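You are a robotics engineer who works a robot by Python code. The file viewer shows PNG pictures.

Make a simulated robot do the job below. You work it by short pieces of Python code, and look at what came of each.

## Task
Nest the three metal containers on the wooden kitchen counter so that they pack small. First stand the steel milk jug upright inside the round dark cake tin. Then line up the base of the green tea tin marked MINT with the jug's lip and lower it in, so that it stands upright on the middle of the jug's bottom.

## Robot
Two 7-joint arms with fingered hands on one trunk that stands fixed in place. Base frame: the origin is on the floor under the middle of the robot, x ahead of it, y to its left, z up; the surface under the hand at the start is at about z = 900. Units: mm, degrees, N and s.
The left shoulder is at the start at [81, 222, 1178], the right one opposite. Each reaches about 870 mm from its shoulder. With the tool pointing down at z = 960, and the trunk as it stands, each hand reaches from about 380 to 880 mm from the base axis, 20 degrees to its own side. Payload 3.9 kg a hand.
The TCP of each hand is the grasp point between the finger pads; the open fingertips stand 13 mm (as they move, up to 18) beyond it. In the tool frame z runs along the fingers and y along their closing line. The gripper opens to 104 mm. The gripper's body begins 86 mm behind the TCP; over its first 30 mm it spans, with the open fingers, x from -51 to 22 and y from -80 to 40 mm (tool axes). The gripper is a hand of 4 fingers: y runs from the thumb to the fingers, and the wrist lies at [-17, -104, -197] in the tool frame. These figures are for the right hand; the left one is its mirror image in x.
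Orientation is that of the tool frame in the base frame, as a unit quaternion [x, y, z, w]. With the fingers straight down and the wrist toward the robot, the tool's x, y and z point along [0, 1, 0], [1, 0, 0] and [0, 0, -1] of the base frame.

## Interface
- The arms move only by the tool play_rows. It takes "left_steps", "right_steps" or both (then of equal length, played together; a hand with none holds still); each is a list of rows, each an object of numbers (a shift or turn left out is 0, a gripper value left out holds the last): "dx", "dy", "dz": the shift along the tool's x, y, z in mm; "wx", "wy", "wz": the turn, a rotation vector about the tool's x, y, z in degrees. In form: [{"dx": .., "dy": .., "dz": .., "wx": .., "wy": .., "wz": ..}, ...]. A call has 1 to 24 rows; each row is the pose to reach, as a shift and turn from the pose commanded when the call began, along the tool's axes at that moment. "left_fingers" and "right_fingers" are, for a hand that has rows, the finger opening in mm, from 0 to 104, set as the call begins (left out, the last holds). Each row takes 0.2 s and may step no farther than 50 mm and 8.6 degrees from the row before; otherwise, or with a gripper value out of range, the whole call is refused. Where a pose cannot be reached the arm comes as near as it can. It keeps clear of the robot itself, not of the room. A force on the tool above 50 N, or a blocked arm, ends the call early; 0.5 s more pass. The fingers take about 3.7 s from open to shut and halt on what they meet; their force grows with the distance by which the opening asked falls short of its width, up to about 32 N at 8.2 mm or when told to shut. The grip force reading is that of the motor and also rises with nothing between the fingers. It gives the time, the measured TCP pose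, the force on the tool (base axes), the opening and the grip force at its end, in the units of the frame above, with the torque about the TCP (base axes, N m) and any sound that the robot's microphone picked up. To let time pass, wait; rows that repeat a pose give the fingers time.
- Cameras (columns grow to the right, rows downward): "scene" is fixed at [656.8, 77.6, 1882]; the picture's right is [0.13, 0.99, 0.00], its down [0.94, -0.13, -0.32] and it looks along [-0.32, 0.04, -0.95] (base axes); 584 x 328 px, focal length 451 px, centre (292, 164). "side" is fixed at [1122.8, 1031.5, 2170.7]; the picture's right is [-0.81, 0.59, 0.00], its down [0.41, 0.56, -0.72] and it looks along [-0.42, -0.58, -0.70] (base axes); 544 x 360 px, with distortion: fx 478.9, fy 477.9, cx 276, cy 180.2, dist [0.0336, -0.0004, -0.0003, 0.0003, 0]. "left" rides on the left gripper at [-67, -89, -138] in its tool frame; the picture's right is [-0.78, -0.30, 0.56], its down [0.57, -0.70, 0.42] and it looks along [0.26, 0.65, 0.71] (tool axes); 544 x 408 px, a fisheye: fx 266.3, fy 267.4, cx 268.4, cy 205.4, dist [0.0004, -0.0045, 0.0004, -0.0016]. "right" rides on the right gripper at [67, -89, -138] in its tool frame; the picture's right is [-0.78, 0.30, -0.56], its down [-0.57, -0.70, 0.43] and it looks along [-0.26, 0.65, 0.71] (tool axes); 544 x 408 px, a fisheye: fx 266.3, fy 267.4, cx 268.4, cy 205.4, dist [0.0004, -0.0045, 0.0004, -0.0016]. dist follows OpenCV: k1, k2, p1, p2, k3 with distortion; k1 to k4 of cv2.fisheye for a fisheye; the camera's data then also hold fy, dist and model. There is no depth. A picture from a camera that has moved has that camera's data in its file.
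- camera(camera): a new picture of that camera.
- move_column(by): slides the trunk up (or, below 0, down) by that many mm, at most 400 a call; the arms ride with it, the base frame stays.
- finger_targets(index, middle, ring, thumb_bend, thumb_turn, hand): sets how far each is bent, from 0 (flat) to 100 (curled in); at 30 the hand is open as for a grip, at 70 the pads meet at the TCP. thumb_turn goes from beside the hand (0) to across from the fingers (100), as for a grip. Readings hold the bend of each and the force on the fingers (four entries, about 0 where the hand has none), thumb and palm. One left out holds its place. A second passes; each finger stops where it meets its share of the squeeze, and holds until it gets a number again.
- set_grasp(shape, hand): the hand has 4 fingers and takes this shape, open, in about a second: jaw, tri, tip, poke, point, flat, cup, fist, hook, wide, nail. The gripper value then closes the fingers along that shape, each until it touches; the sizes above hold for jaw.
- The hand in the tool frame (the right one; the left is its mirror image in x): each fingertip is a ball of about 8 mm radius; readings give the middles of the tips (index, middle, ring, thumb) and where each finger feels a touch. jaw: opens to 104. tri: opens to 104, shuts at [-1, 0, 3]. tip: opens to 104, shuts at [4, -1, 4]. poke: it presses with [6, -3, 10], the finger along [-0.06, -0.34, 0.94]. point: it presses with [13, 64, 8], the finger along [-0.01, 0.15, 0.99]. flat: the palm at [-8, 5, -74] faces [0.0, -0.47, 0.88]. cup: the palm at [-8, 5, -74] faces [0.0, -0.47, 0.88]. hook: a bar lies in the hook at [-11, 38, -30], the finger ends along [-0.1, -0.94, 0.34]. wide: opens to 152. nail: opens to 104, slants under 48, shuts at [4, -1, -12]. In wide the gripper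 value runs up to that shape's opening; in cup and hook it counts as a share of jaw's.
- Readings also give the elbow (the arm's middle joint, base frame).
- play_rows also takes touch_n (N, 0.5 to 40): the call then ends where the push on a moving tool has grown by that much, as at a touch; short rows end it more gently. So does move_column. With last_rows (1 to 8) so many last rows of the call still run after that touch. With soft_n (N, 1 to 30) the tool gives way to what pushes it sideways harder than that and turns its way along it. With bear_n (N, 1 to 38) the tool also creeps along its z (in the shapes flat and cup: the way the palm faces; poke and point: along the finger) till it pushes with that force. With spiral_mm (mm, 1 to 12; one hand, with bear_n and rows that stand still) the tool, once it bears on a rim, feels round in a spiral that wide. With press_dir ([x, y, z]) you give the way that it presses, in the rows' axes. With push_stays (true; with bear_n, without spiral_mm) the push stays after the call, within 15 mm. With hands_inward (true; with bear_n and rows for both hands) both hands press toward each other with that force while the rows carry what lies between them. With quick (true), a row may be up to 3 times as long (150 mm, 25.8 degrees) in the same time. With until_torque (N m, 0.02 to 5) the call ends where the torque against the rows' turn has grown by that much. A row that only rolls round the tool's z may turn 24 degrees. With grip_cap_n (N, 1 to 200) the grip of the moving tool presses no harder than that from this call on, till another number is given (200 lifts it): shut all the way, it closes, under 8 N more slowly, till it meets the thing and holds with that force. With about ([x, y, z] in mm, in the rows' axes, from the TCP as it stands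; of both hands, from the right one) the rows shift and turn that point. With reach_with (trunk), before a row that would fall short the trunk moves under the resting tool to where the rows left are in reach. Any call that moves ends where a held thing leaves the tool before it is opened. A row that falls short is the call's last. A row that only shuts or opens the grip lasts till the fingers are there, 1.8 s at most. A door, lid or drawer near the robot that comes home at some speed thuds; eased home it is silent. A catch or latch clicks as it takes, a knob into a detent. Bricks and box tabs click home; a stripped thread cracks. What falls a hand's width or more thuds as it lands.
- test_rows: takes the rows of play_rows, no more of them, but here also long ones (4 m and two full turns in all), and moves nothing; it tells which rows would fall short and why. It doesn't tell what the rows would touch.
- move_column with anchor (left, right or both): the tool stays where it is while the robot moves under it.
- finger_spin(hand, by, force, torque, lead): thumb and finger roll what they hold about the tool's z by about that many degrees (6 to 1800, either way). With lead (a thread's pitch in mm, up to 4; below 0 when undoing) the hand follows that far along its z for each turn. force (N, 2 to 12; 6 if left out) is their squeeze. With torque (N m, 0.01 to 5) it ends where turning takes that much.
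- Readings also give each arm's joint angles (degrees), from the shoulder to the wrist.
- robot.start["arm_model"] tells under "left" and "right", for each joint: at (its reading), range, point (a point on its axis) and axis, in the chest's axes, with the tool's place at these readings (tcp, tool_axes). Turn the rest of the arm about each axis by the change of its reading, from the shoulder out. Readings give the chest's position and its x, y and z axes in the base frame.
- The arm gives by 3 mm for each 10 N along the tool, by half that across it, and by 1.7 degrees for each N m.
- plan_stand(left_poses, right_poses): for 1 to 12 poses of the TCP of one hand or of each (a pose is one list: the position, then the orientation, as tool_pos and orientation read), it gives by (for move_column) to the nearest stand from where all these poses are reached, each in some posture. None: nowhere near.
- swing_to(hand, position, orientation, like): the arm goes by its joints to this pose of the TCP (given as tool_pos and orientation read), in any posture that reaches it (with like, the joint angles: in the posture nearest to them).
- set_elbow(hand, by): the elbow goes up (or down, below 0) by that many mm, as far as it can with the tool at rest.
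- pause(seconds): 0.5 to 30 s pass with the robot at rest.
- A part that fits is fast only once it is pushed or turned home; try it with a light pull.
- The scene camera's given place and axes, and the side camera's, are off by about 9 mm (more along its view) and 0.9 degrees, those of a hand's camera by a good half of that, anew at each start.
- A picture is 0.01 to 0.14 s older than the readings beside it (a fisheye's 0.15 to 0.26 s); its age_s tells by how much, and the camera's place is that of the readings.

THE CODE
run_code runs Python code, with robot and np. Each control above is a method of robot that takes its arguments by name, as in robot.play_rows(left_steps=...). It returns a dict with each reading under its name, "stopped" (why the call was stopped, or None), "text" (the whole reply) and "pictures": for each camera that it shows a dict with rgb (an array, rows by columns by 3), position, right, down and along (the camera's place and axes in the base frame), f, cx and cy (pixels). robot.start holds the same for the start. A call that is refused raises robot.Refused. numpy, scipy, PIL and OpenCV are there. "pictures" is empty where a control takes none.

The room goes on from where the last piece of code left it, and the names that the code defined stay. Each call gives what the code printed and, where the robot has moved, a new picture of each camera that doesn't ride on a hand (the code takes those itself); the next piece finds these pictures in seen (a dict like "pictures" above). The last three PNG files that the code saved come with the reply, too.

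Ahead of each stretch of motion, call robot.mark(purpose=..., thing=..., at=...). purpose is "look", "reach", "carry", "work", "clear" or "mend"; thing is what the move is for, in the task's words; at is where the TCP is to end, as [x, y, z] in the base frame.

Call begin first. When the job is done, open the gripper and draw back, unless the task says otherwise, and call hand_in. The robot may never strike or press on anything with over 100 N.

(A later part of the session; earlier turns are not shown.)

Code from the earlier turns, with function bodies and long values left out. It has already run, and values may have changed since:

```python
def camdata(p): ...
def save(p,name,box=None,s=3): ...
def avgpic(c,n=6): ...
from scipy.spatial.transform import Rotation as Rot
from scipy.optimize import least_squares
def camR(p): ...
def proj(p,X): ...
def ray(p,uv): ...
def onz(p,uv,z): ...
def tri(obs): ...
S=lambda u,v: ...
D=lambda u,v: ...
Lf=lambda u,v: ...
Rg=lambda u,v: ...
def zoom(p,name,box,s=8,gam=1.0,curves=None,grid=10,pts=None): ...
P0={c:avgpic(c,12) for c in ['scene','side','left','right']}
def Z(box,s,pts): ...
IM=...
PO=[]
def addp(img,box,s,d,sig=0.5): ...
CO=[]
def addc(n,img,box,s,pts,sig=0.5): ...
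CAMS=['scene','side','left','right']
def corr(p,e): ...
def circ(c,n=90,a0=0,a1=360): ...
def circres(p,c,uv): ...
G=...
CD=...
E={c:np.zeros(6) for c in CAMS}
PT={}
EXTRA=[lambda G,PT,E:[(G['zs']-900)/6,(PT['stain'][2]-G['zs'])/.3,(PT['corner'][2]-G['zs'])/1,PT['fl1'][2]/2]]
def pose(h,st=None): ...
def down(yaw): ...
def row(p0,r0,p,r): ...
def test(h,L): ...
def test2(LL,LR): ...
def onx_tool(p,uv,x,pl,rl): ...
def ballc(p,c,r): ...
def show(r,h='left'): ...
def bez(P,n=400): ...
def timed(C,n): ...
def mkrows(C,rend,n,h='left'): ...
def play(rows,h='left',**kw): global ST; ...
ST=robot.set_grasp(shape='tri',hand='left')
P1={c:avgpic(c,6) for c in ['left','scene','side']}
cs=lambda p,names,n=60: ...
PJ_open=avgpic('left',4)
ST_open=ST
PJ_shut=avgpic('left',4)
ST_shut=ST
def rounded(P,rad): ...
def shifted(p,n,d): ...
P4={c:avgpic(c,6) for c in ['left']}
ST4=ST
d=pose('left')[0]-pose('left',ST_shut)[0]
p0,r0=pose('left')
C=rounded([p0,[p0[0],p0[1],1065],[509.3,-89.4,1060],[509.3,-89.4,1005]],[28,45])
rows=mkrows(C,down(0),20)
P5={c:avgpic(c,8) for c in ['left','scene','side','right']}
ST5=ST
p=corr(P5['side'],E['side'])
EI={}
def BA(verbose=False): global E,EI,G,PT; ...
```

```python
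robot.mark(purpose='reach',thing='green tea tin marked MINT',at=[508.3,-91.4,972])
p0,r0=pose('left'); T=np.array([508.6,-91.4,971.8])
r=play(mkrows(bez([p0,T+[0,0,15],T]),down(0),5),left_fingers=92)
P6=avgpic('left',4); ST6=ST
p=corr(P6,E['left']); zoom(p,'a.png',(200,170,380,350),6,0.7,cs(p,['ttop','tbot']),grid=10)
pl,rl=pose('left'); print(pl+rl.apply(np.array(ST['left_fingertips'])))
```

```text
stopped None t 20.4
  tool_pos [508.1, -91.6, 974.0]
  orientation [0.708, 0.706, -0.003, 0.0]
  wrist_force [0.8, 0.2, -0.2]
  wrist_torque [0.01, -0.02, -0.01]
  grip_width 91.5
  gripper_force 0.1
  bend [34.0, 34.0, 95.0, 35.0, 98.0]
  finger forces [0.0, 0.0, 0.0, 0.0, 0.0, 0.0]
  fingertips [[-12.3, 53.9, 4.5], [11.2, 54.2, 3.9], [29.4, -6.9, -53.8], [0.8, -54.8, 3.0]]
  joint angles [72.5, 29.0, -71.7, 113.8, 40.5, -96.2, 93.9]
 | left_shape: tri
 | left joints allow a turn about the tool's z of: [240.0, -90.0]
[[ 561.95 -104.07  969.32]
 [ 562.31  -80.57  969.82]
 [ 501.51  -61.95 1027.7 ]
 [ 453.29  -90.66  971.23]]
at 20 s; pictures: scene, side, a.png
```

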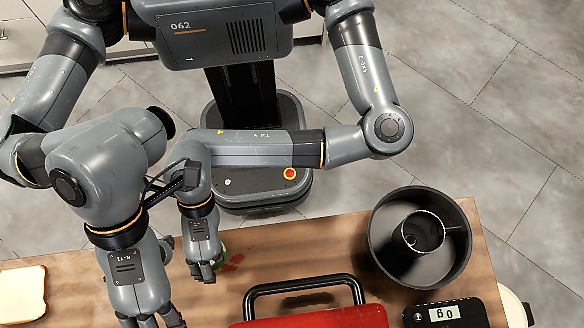

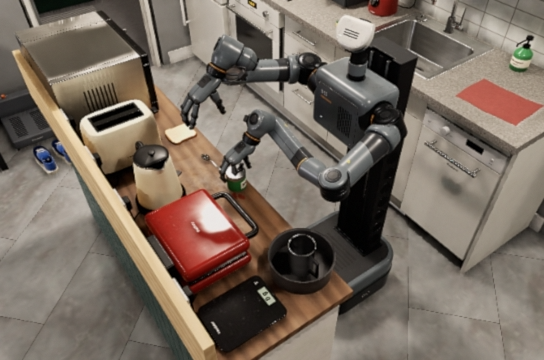

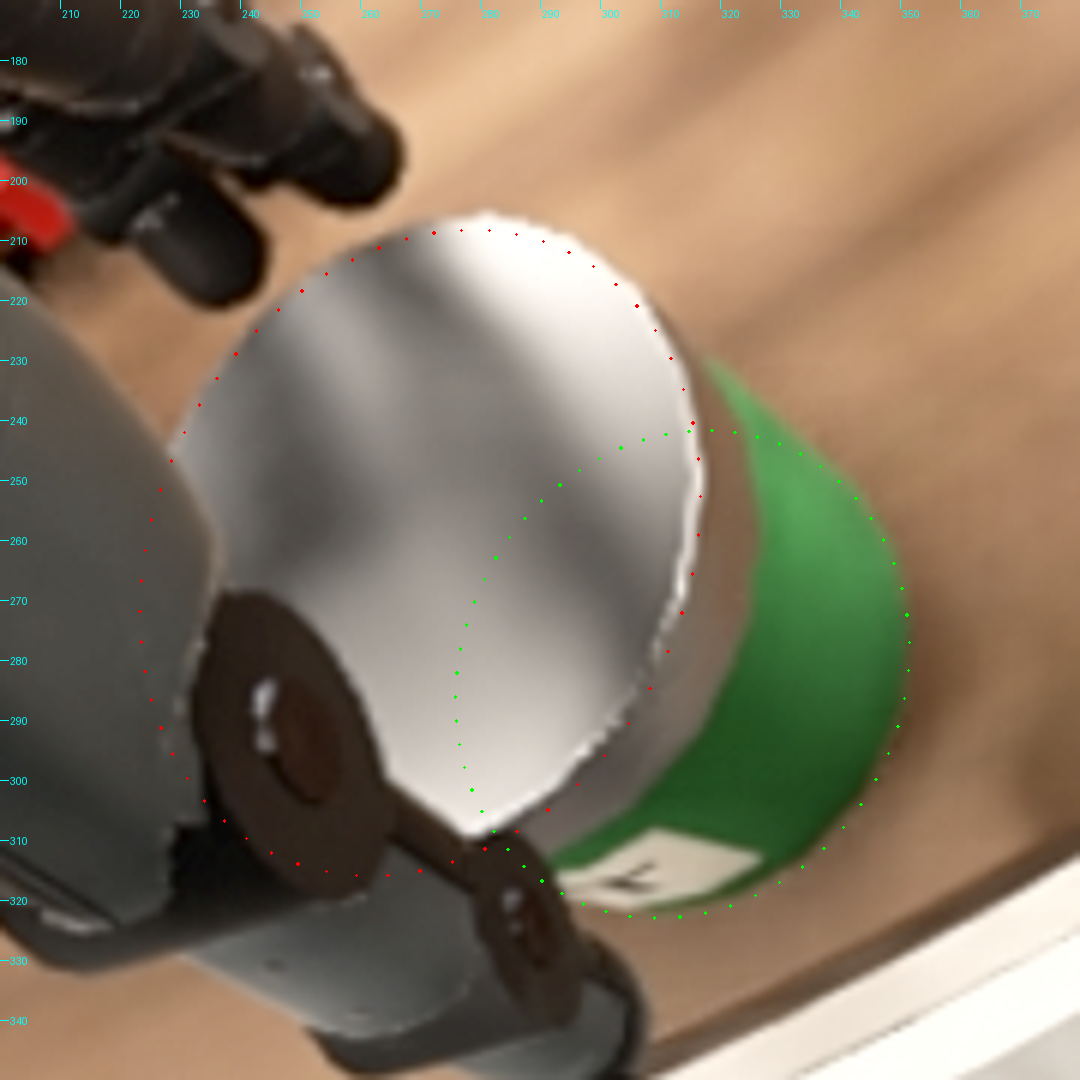

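```python
def toolcam(p,st):
    pl,rl=pose('left',st); q=corr(p,E['left']); 
    q['position']=rl.inv().apply(q['position']-pl)
    for k in ['right','down','along']: q[k]=rl.inv().apply(q[k])
    return q
TC=[toolcam(P6,ST6),toolcam(P5['left'],ST5),toolcam(P4['left'],ST4),toolcam(PJ_open,ST_open),toolcam(PJ_shut,ST_shut),toolcam(P0['left'],robot.start)]
for q in TC: print(q['position'],np.round(q['along'],4).tolist())
TCAM=dict(TC[0])
for k in ['position','right','down','along']: TCAM[k]=np.mean([q[k] for q in TC],0)
def tc(p): q=dict(TCAM); q['rgb']=p['rgb']; return q
def fitc(uv,r,x0,fixz=None):
    f=(lambda x:circres(TCAM,[x[0],x[1],x[2],r],uv)) if fixz is None else (lambda x:np.r_[circres(TCAM,[x[0],x[1],x[2],r],uv),(x[2]-fixz)*10])
    s=least_squares(f,x0); return s.x,np.sqrt(np.mean(s.fun**2))
uv6=Z((200,170),6,[(490,211),(580,241),(640,290),(685,370),(706,480),(688,590),(655,665),(600,745),(560,786),(480,836),(170,440),(205,390),(270,308),(350,256),(420,228)])
print('tin top now',fitc(uv6,36.5,[0,0,0.]))
for n,i,uv,s in CO:
    if (n,i) in [('ttop','left5'),('jrim','leftJ'),('krim','left4'),('jrim','left1')]: print(n,i,fitc(uv,G[CD[n][3]],[0,0,0.]))
```

```text
[ -66.56  -85.97 -134.84] [0.2651, 0.6501, 0.7122]
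[ -64.99  -86.07 -135.88] [0.2641, 0.647, 0.7155]
[ -65.61  -86.81 -136.16] [0.2668, 0.6467, 0.7146]
[ -65.33  -87.67 -136.57] [0.2644, 0.651, 0.7116]
[ -65.33  -87.57 -136.57] [0.2648, 0.651, 0.7115]
[ -64.83  -86.37 -136.67] [0.2638, 0.6507, 0.712]
tin top now (array([ 0.23,  0.93, -1.67]), np.float64(0.5386886479057279))
jrim left1 (array([-1.41, -2.25, 41.9 ]), np.float64(0.34824141279838017))
jrim leftJ (array([ -0.29,   1.89, -12.92]), np.float64(0.36728435766871564))
krim left4 (array([ -2.  ,  -0.2 , -13.49]), np.float64(0.26945824677663516))
ttop left5 (array([-2.75, -0.9 , 30.91]), np.float64(0.3446493161399143))
at 20 s; pictures: none, as the robot has not moved
```

```python
r=play([{}],left_fingers=0,grip_cap_n=12)
P7=avgpic('left',4); ST7=ST
q=tc(P7); zoom(q,'a.png',(200,170,380,350),6,0.7,[proj(q,circ([.23,.93,-1.67,36.5],60)),proj(q,circ([.23,.93,69,36.1],60))],grid=10)
```

```text
stopped None t 22.3
  tool_pos [508.1, -91.5, 973.8]
  orientation [0.708, 0.706, -0.003, 0.0]
  wrist_force [0.4, -0.2, 0.4]
  wrist_torque [-0.01, -0.02, -0.02]
  grip_width 64.1
  gripper_force 12.4
  bend [44.0, 45.0, 99.0, 46.0, 99.0]
  finger forces [6.0, 5.6, 0.0, 0.0, 11.5, 0.0]
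  fingertips [[-11.4, 42.8, 3.8], [11.2, 39.8, 3.7], [29.4, -7.4, -60.6], [0.5, -40.4, 2.4]]
  joint angles [72.5, 29.0, -71.7, 113.9, 40.5, -96.2, 93.9]
 | left_mean force: [-0.03, 0.08, 0.16]
 | left_shape: tri
 | left_touch: [[-8.4, 36.1, 4.5], [8.9, 35.8, 4.4], -, [0.3, -34.5, 2.5]]
 | left joints allow a turn about the tool's z of: [240.0, -90.0]
at 22 s; pictures: scene, side, a.png
```

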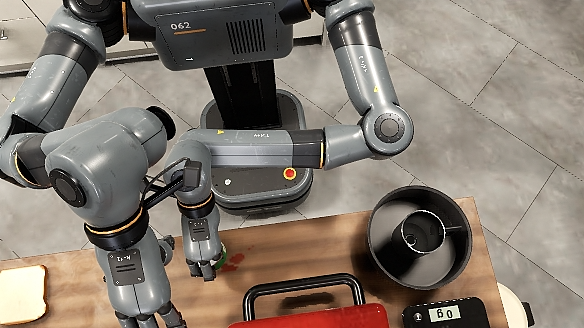

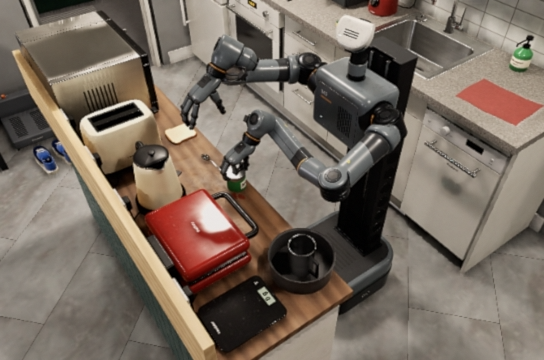

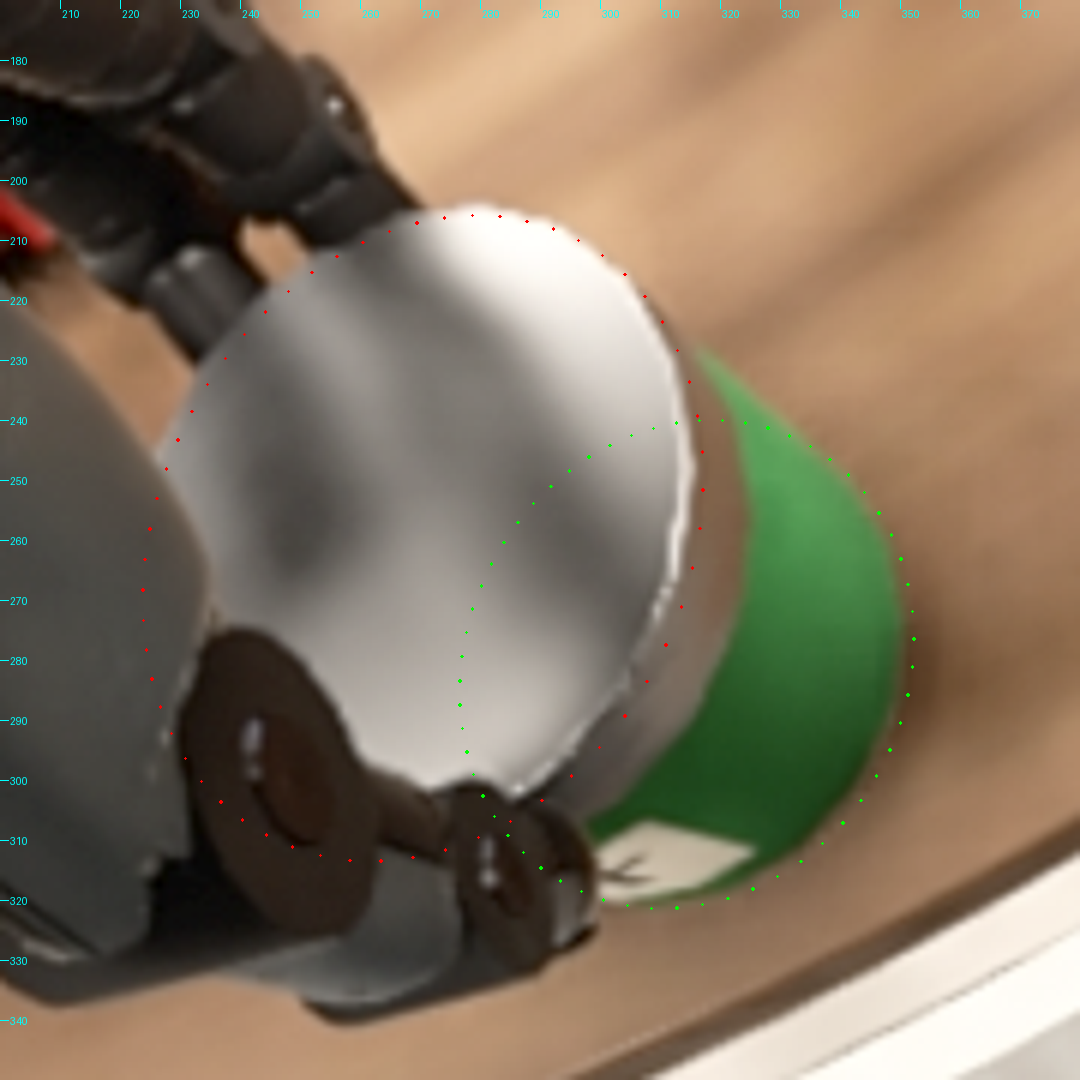

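```python
robot.mark(purpose='carry',thing='green tea tin marked MINT',at=[537,339,1025])
p0,r0=pose('left'); T=np.array([537.3,338.6,1096.])
C=rounded([p0,p0+[0,0,70],[530,200,1110],[T[0],T[1],1110],T],[50,70,14])
rows=mkrows(C,down(0),22)
print(robot.test_rows(left_steps=rows)['text'])
r=play(rows)
P8={c:avgpic(c,8) for c in ['left','scene','side']}; ST8=ST
pl,rl=pose('left'); kt=rl.inv().apply(np.array([G['kx'],G['ky'],G['kz']])-pl); print('jug rim in tool',kt)
q=tc(P8['left']); zoom(q,'a.png',(210,190,400,350),6,0.6,[proj(q,circ([1,2,-1.67,36.5],60)),proj(q,circ([1,2,69,36.1],60)),proj(q,circ([*kt,40.9],60))],grid=10)
tt=pl+rl.apply([1,2,-1.67]); tb=pl+rl.apply([1,2,69])
p=corr(P8['scene'],E['scene']); zoom(p,'b.png',(380,180,480,275),10,0.6,[proj(p,circ([*tt,36.5],60)),proj(p,circ([*tb,36.1],60))]+cs(p,['krim']),grid=10)
p=corr(P8['side'],E['side']); zoom(p,'c.png',(270,205,335,275),14,0.6,[proj(p,circ([*tt,36.5],60)),proj(p,circ([*tb,36.1],60))]+cs(p,['krim']),grid=10)
```

```text
every row is in reach
left fingertips at the last pose, as now bent (base frame): [[579.0, 328.0, 1092.0], [577.0, 350.0, 1092.0], [530.0, 369.0, 1156.0], [497.0, 339.0, 1093.0]]
stopped stopped in row 6 (left hand): the held thing left the tool; the commanded pose is now the measured one t 23.8
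  tool_pos [510.9, -68.0, 1041.1]
  orientation [0.708, 0.706, -0.003, 0.001]
  wrist_force [0.1, 0.8, 0.3]
  wrist_torque [0.01, -0.03, -0.02]
  grip_width 33.9
  gripper_force 0.0
  bend [56.0, 55.0, 95.0, 57.0, 100.0]
  finger forces [0.0, 0.0, 0.0, 0.0, 0.0, 0.1]
  fingertips [[-8.6, 26.3, 4.1], [10.7, 26.6, 4.0], [29.9, -7.8, -54.0], [0.2, -24.0, 3.4]]
  joint angles [75.9, 33.4, -63.8, 117.7, 48.0, -100.9, 90.5]
 | left_shape: tri
 | left joints allow a turn about the tool's z of: [150.0, -100.0]
 | stopped in row 6 (left hand): the held thing left the tool; the commanded pose is now the measured one
jug rim in tool [407.57  26.68  24.45]
at 25 s; pictures: scene, side, a.png, b.png, c.png
```

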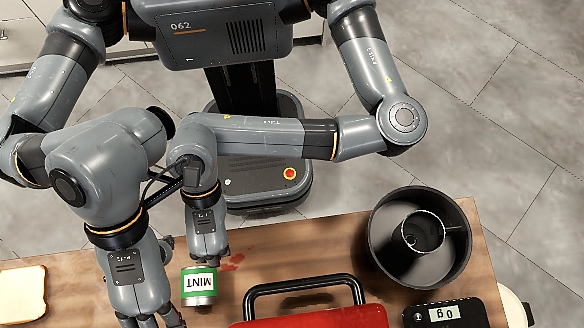

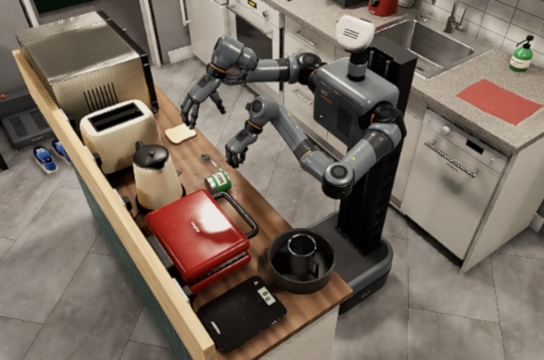

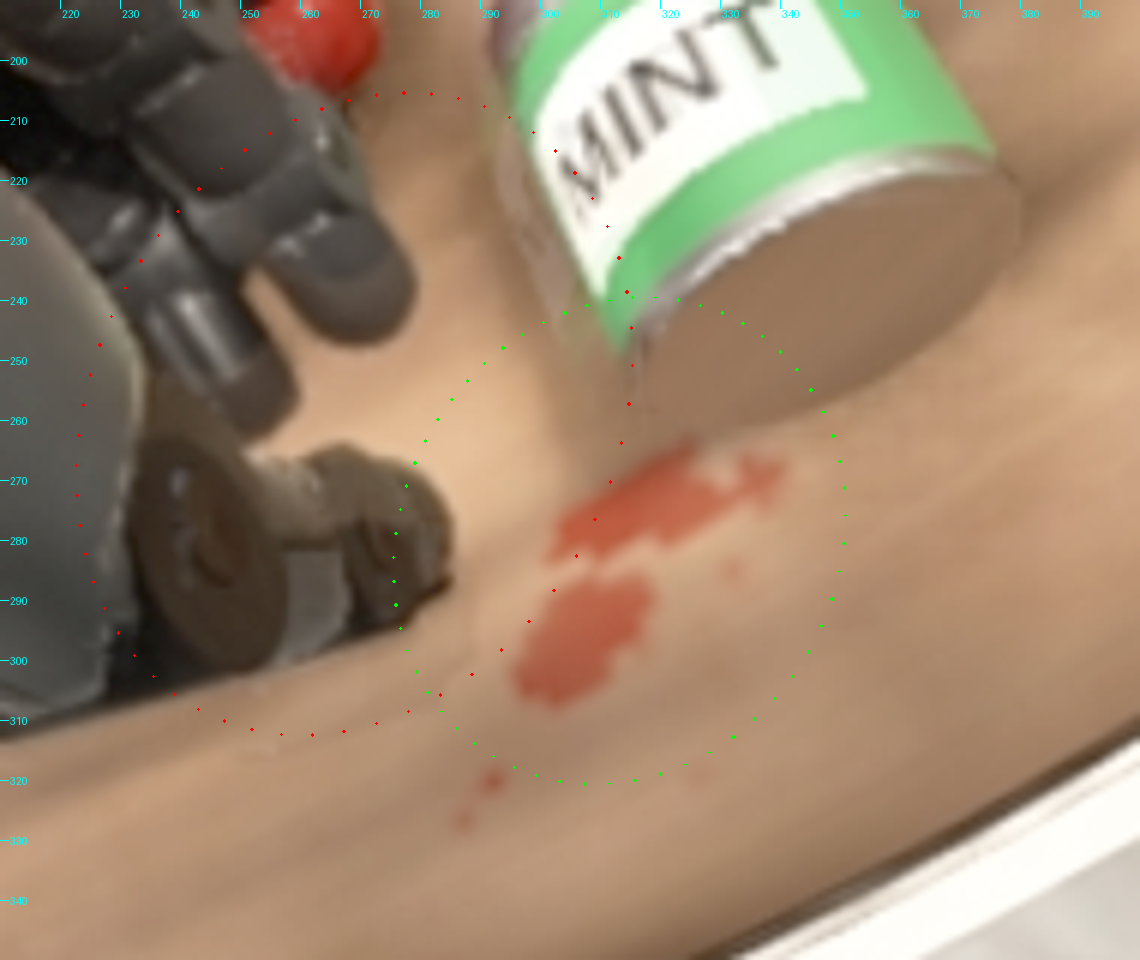

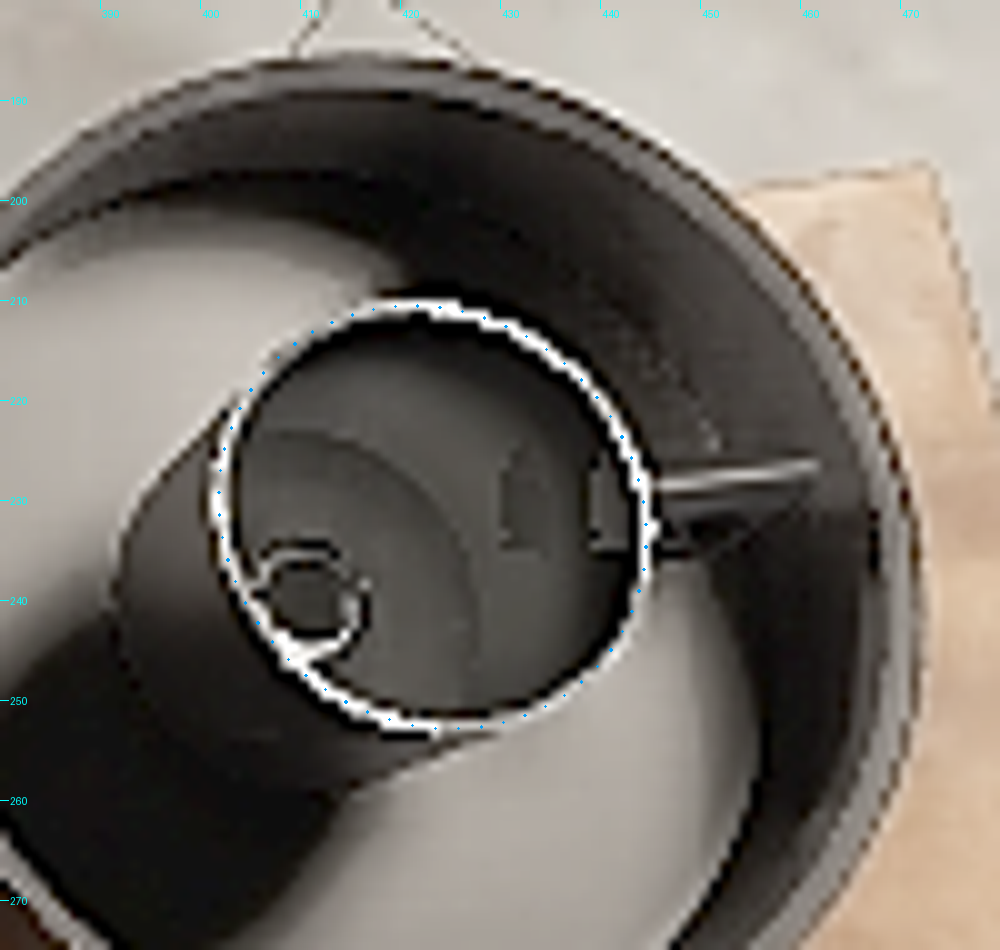

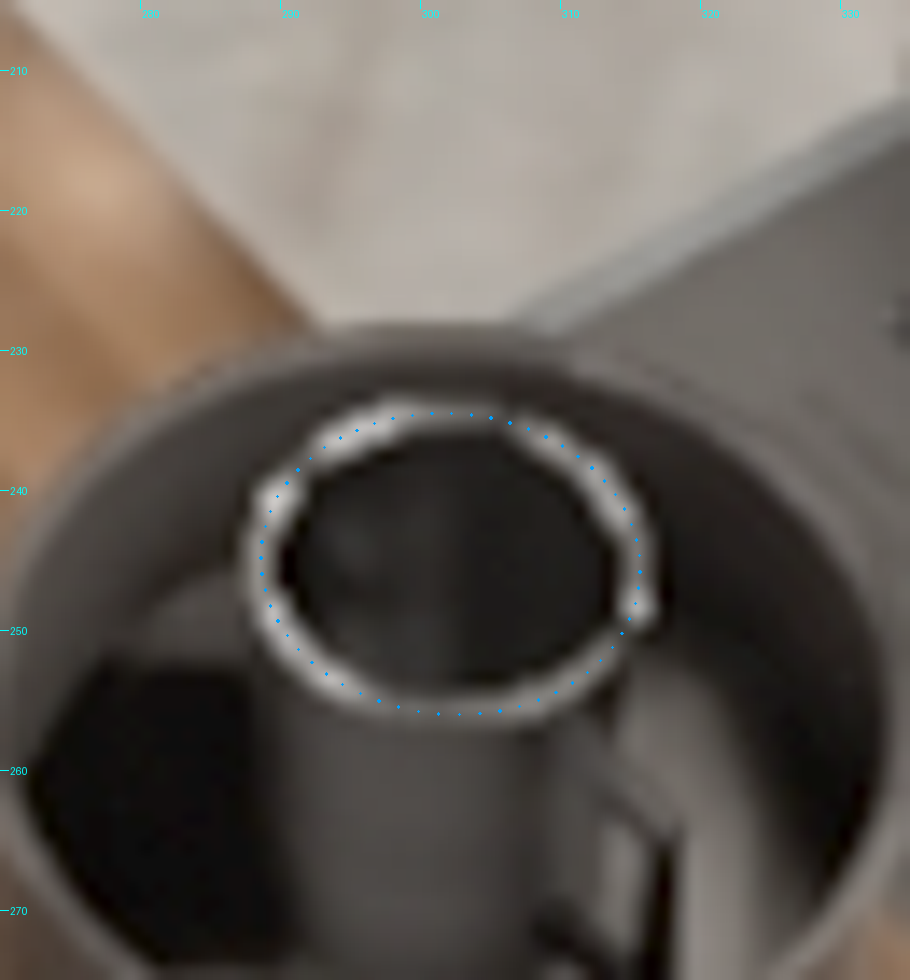

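```python
P9={c:avgpic(c,6) for c in ['left','scene','side','right']}
zoom(P9['left'],'a.png',(0,0,544,408),2.4,0.9,grid=50)
zoom(P9['scene'],'b.png',(150,230,280,328),9,0.8)
zoom(P9['right'],'c.png',(60,170,300,370),5,0.8)
print(np.abs(P9['scene']['rgb'][255:315,170:230].astype(int)-P8['scene']['rgb'][255:315,170:230]).mean())
```

```text
0.2973148148148148
at 25 s; pictures: a.png, b.png, c.png
```

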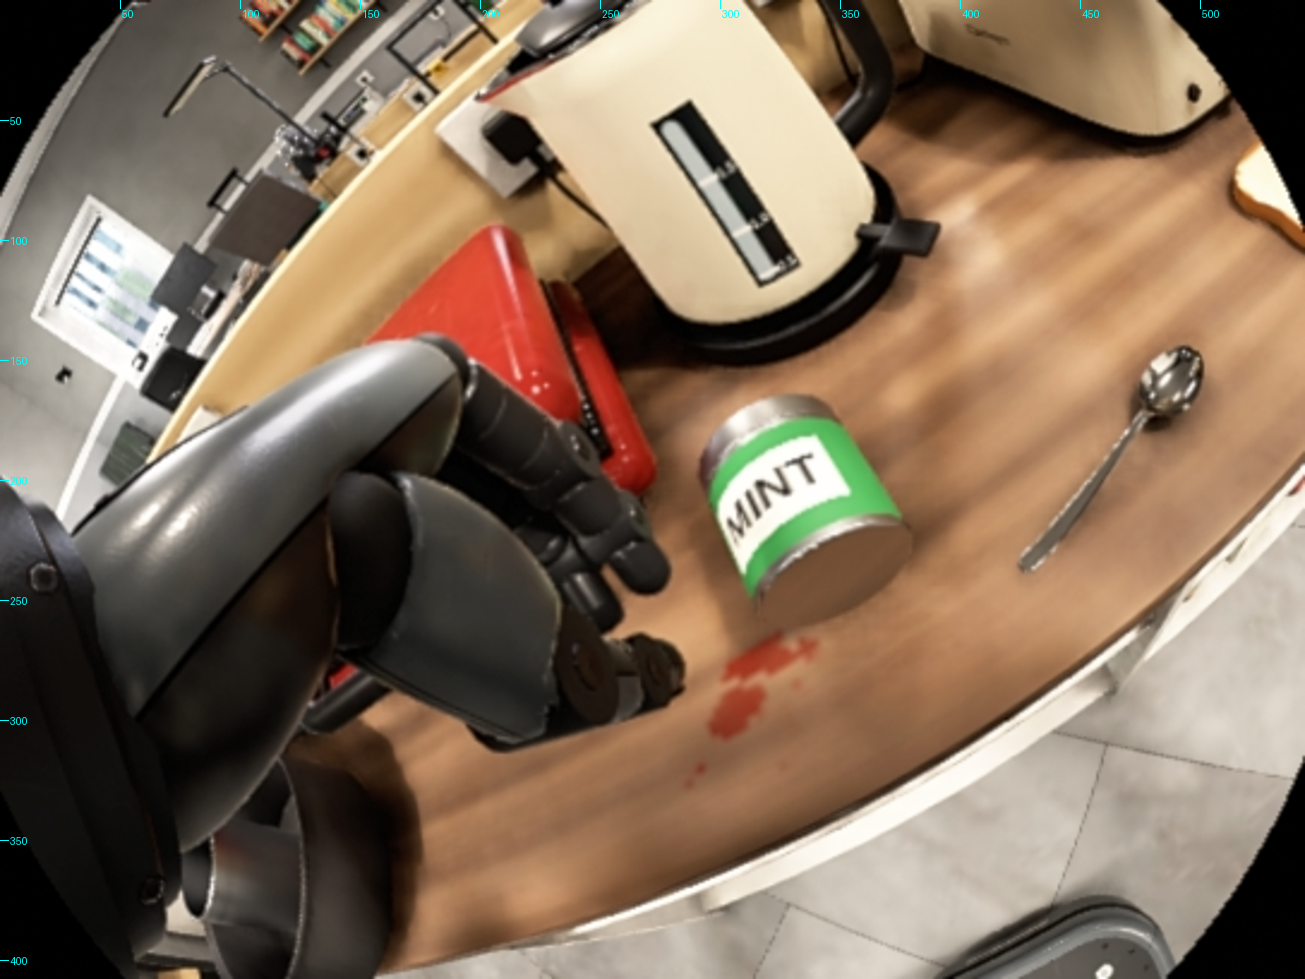

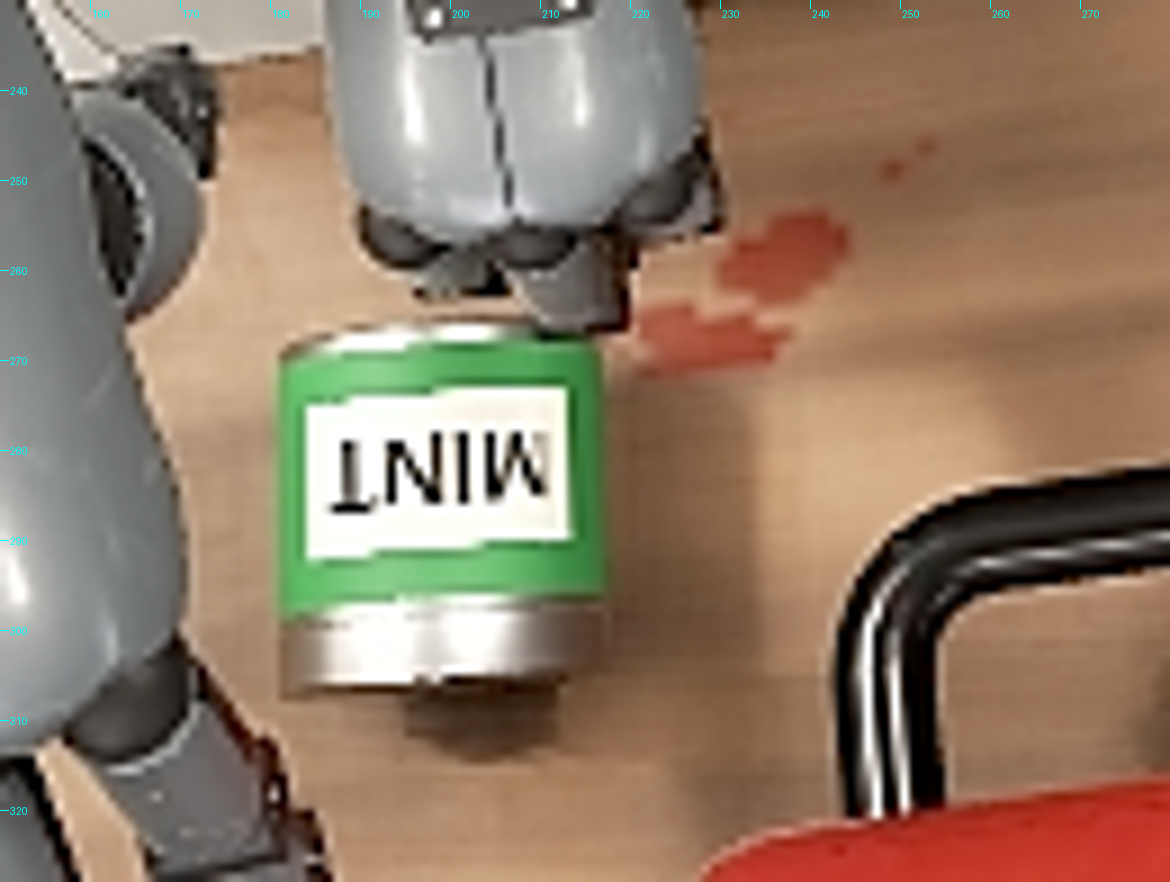

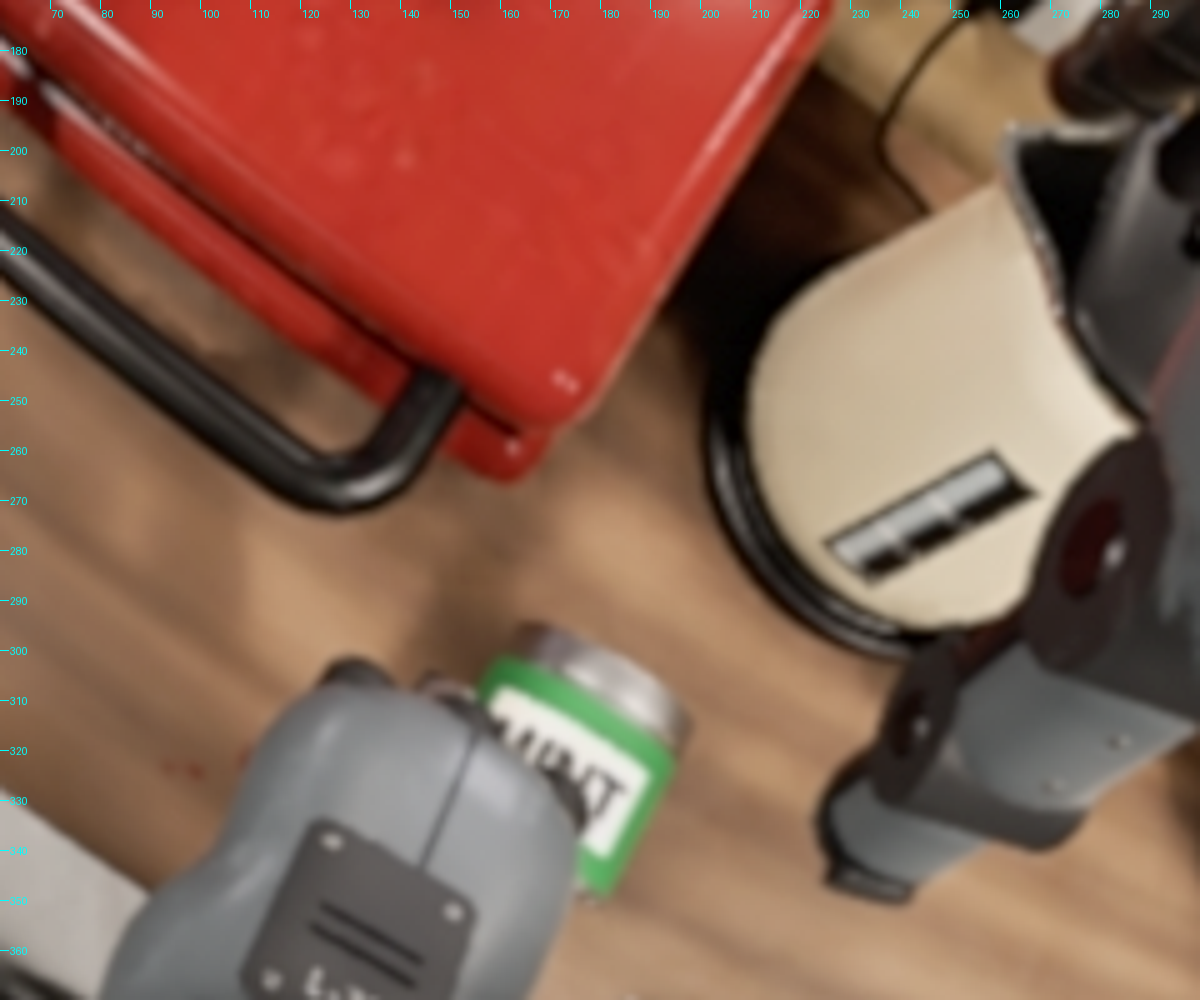

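```python
cl=corr(P9['left'],E['left']); csn=corr(P9['scene'],E['scene']); cr=corr(P9['right'],E['right']); csd=corr(P9['side'],E['side'])
def circ3(c,ax,r,n=360):
    ax=np.array(ax,float)/np.linalg.norm(ax); a=np.cross(ax,[0,1,0.01]); a/=np.linalg.norm(a); b=np.cross(ax,a); t=np.linspace(0,2*np.pi,n,endpoint=False)
    return np.array(c)+r*(np.cos(t)[:,None]*a+np.sin(t)[:,None]*b)
def cres3(p,c,ax,r,uv):
    q=proj(p,circ3(c,ax,r)); t=np.roll(q,-1,0)-np.roll(q,1,0); t/=np.linalg.norm(t,axis=1)[:,None]
    i=np.linalg.norm(uv[:,None]-q[None],axis=2).argmin(1); d=uv-q[i]; return d[:,0]*t[i,1]-d[:,1]*t[i,0]
H=70.7
obs=[(cl,-H/2,Z((210,190),6,[(1022,205),(980,285),(880,375),(780,425),(700,440),(635,400),(650,325),(730,250),(830,195),(940,168)])),
     (cl,H/2,Z((0,0),2.4,[(700,462),(722,425),(760,402),(795,394),(828,406)])),
     (cl,H/2-15.4,Z((0,0),2.4,[(720,462),(760,432),(810,416)])),
     (csn,H/2,Z((150,230),9,[(300,692),(400,685),(500,679),(590,675)])),
     (csn,H/2-15.4,Z((150,230),9,[(300,615),(400,598),(500,594),(590,595)])),
     (csn,-H/2,Z((150,230),9,[(300,345),(380,325),(470,318)])),
     (cr,H/2,Z((60,170),5,[(545,625),(600,645),(650,677),(685,712)]))]
def f(x):
    ax=np.array([np.cos(np.radians(x[3])),np.sin(np.radians(x[3])),0]); r=[cres3(p,x[:3]+s*ax,ax,36.3,uv) for p,s,uv in obs]
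    for p,uvs in [(csn,Z((150,230),9,[(278,400),(280,600),(603,400),(607,580)])),(cl,Z((210,190),6,[(995,150),(915,10),(520,130),(615,345)])),(cr,Z((60,170),5,[(670,775),(615,880)]))]:
        for d in ray(p,uvs):
            n=np.cross(d,ax); n/=np.linalg.norm(n); r.append([abs((x[:3]-p['position'])@n)-36.3])
    r.append([(x[2]-939.6)/1]); return np.concatenate(r)
s=least_squares(f,[573,-100,939.6,-6.],loss='soft_l1'); LY=s.x; print(LY,np.sqrt(np.mean(s.fun**2)))
ax=np.array([np.cos(np.radians(LY[3])),np.sin(np.radians(LY[3])),0])
zoom(cl,'a.png',(270,140,400,280),7,0.9,[proj(cl,circ3(LY[:3]+k*ax,ax,36.3,60)) for k in(-H/2,H/2)])
print('kettle base',onz(cr,Z((60,170),5,[(702,440),(740,560),(820,630),(900,660)]),910))
print('grill corner top',onz(cr,Z((60,170),5,[(540,425),(595,400),(440,375)]),1000))
print('grill handle',onz(cr,Z((60,170),5,[(340,515),(410,485),(462,400)]),990))
print('kettle spout',tri([(cr,(60+1008/5,170+125/5)),(cl,(477/2.4,97/2.4))]))
print('spoon',onz(cl,np.array([(1028,565),(1175,380)])/2.4,906))
print('kettle switch',onz(cl,np.array([(935,240)])/2.4,930))
```

```text
[ 575.12 -111.63  937.07   -2.81] 1.2097168483788547
kettle base [[ 724.57 -109.2   910.  ]
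 [ 689.08 -145.27  910.  ]
 [ 680.78 -187.62  910.  ]
 [ 686.82 -224.65  910.  ]]
grill corner top [[ 657.55  -45.14 1000.  ]
 [ 675.4   -56.15 1000.  ]
 [ 652.33  -10.16 1000.  ]]
grill handle [[599.04  -7.11 990.  ]
 [619.87 -20.5  990.  ]
 [653.24 -20.14 990.  ]]
kettle spout (array([ 778.4 , -110.92, 1108.83]), [1.1, 1.1])
spoon [[ 505.51 -181.25  906.  ]
 [ 527.75 -296.2   906.  ]]
kettle switch [[ 666.96 -255.69  930.  ]]
at 25 s; pictures: a.png
```

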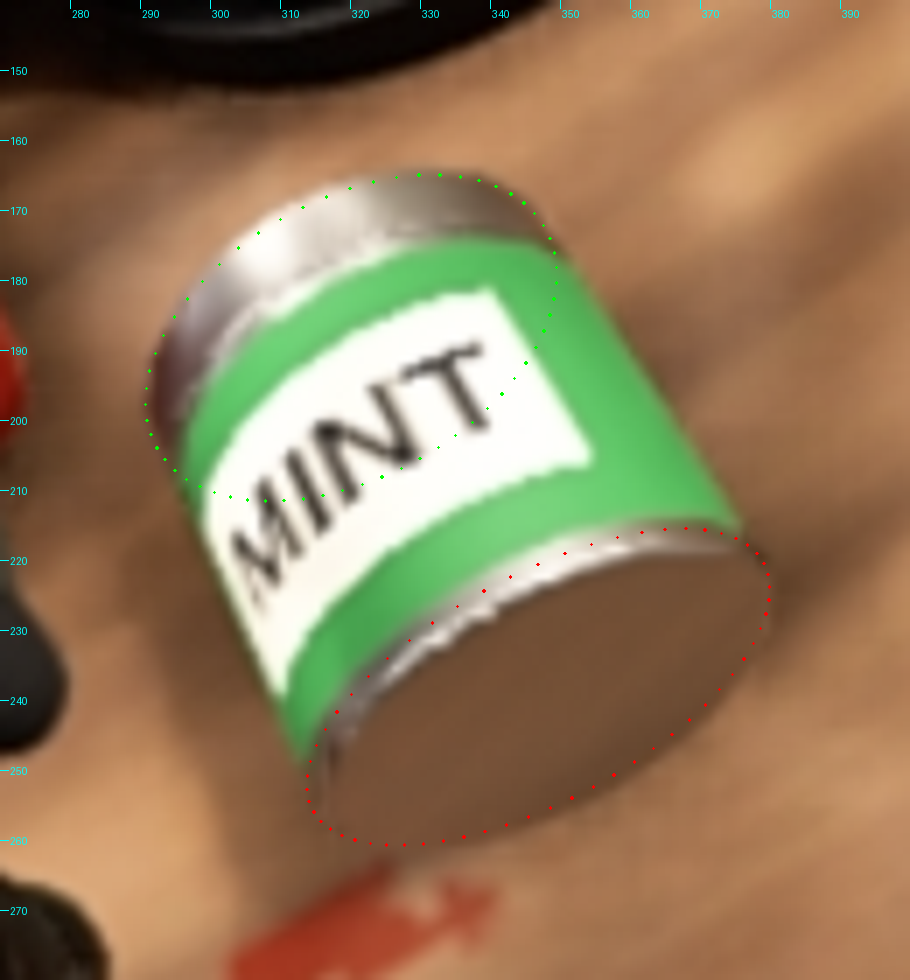

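```python
o_face=Z((270,140),7,[(768,600),(740,660),(660,735),(560,795),(450,835),(370,838),(332,780),(370,690),(450,632),(560,580),(660,553),(730,556)])
o_green=Z((270,140),7,[(306,765),(330,705),(400,635),(500,575),(600,535),(690,518)])
def f(x):
    ax=np.array([np.cos(np.radians(x[3])),np.sin(np.radians(x[3])),0]); top=x[:3]; H,Hg,Hl,rf,rt,rb=x[4:]
    r=[cres3(cl,top-H*ax,ax,rf,o_face),cres3(cl,top-Hg*ax,ax,rb,o_green),
       cres3(cl,top,ax,rt,Z((270,140),7,[(146,400),(170,330),(240,245),(330,190),(430,168),(490,182)])),
       cres3(cl,top-Hl*ax,ax,rb,Z((270,140),7,[(185,440),(230,355),(300,295),(390,250),(480,235)])),
       cres3(csn,top,ax,rt,obs[3][2]),cres3(csn,top-Hl*ax,ax,rb,obs[4][2]),cres3(cr,top,ax,rt,obs[6][2]),
       cres3(csn,top-Hg*ax,ax,rb,Z((150,230),9,[(290,362),(370,352),(470,342),(580,340)]))]
    for p,uvs in [(csn,Z((150,230),9,[(278,400),(280,600),(603,400),(607,580)])),(cl,Z((270,140),7,[(738,520),(580,275),(195,510),(300,755)])),(cr,Z((60,170),5,[(670,775),(615,880)]))]:
        for d in ray(p,uvs):
            n=np.cross(d,ax); n/=np.linalg.norm(n); r.append([abs((top-p['position'])@n)-rb])
    r.append([(x[2]-938)/3]); return np.concatenate(r)
s=least_squares(f,[610,-113,937,-3.,74,70,15,33,36.3,36.3],loss='soft_l1'); LY=s.x; print(LY,np.sqrt(np.mean(s.fun**2)))
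ax=np.array([np.cos(np.radians(LY[3])),np.sin(np.radians(LY[3])),0]); H=LY[4]; CEN=LY[:3]-ax*H/2; print(CEN)
def Rg_(th,yaw): return Rot.from_euler('z',yaw,degrees=True)*Rot.from_euler('y',th,degrees=True)*down(-90)
for th in [20,30,40]:
    Rg1=Rg_(th,LY[3]); a=Rg1.apply([0,0,1])
    for yw in [-3,20,45]:
        Rf=Rg_(th-90,yw)
        print(th,yw,a,Rf.apply([0,0,1]),test('left',[(CEN-a*70,Rg1),(CEN,Rg1),([545,-100,990],Rg_(th-30,yw/3)),([520,-90,965],Rf),([520,-90,940],Rf)]).split('\n')[0])
```

```text
[ 612.45 -114.    935.26   -3.21   72.86   70.02   14.83   33.92   36.49
   36.02] 0.48182128927712575
[ 576.08 -111.96  935.26]
20 -3 [-0.34  0.02 -0.94] [ 0.94 -0.05 -0.34] every row is in reach
20 20 [-0.34  0.02 -0.94] [ 0.88  0.32 -0.34] every row is in reach
20 45 [-0.34  0.02 -0.94] [ 0.66  0.66 -0.34] every row is in reach
30 -3 [-0.5   0.03 -0.87] [ 0.86 -0.05 -0.5 ] left hand would fall short: row 1, 2 (row 1: the arm is stretched; short by 13.0 mm and 9.0 degrees; another posture of the arm reaches the last pose; with reach_with the robot looks for a place from which the rows are in reach)
30 20 [-0.5   0.03 -0.87] [ 0.81  0.3  -0.5 ] left hand would fall short: row 1, 2 (row 1: the arm is stretched; short by 13.0 mm and 9.0 degrees; another posture of the arm reaches the last pose; with reach_with the robot looks for a place from which the rows are in reach)
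30 45 [-0.5   0.03 -0.87] [ 0.61  0.61 -0.5 ] left hand would fall short: row 1, 2 (row 1: the arm is stretched; short by 13.0 mm and 9.0 degrees; another posture of the arm reaches the last pose; with reach_with the robot looks for a place from which the rows are in reach)
40 -3 [-0.64  0.04 -0.77] [ 0.76 -0.04 -0.64] left hand would fall short: row 1, 2, 3 (row 1: the arm is stretched; short by 24.0 mm and 18.0 degrees; another posture of the arm reaches the last pose; with reach_with the robot looks for a place from which the rows are in reach)
40 20 [-0.64  0.04 -0.77] [ 0.72  0.26 -0.64] left hand would fall short: row 1, 2 (row 1: the arm is stretched; short by 24.0 mm and 18.0 degrees; another posture of the arm reaches the last pose; with reach_with the robot looks for a place from which the rows are in reach)
40 45 [-0.64  0.04 -0.77] [ 0.54  0.54 -0.64] left hand would fall short: row 1, 2, 3 (row 1: the arm is stretched; short by 24.0 mm and 18.0 degrees; another posture of the arm reaches the last pose; with reach_with the robot looks for a place from which the rows are in reach)
at 25 s; pictures: scene, side
```

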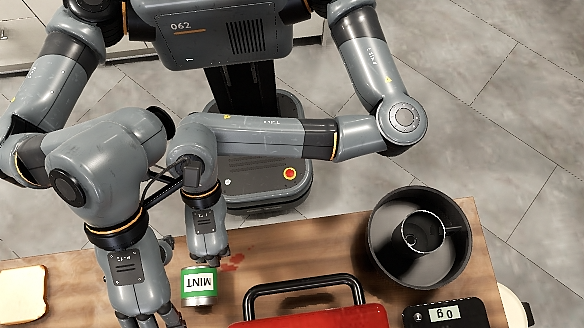

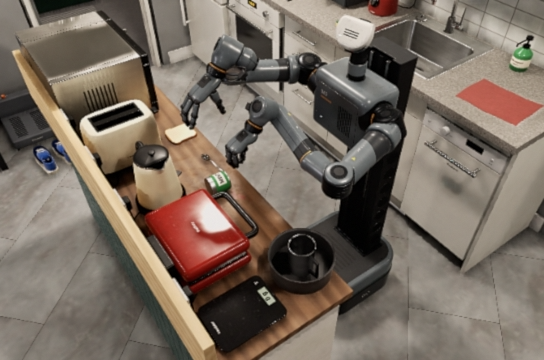

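```python
pl,rl=pose('left',ST5); p=corr(P5['side'],E['side'])
cur=[proj(p,pl+rl.apply([[33,y,z] for y in range(-40,61,5)])) for z in (-10,-20,-30,-40,-60)]
zoom(p,'a.png',(210,110,280,185),14,0.6,cur+[ballc(p,w,8) for w in pl+rl.apply(np.array(ST5['left_fingertips']))])
pl,rl=pose('left',ST8)
cur=[proj(csd,pl+rl.apply([[33,y,z] for y in range(-40,61,5)])) for z in (-10,-20,-30,-40,-60)]
zoom(csd,'b.png',(210,105,280,180),14,0.6,cur+[ballc(csd,w,8) for w in pl+rl.apply(np.array(ST8['left_fingertips']))])
zoom(P1['side'],'c.png',(240,130,310,205),14,0.6)
```

```text
at 25 s; pictures: a.png, b.png, c.png
```

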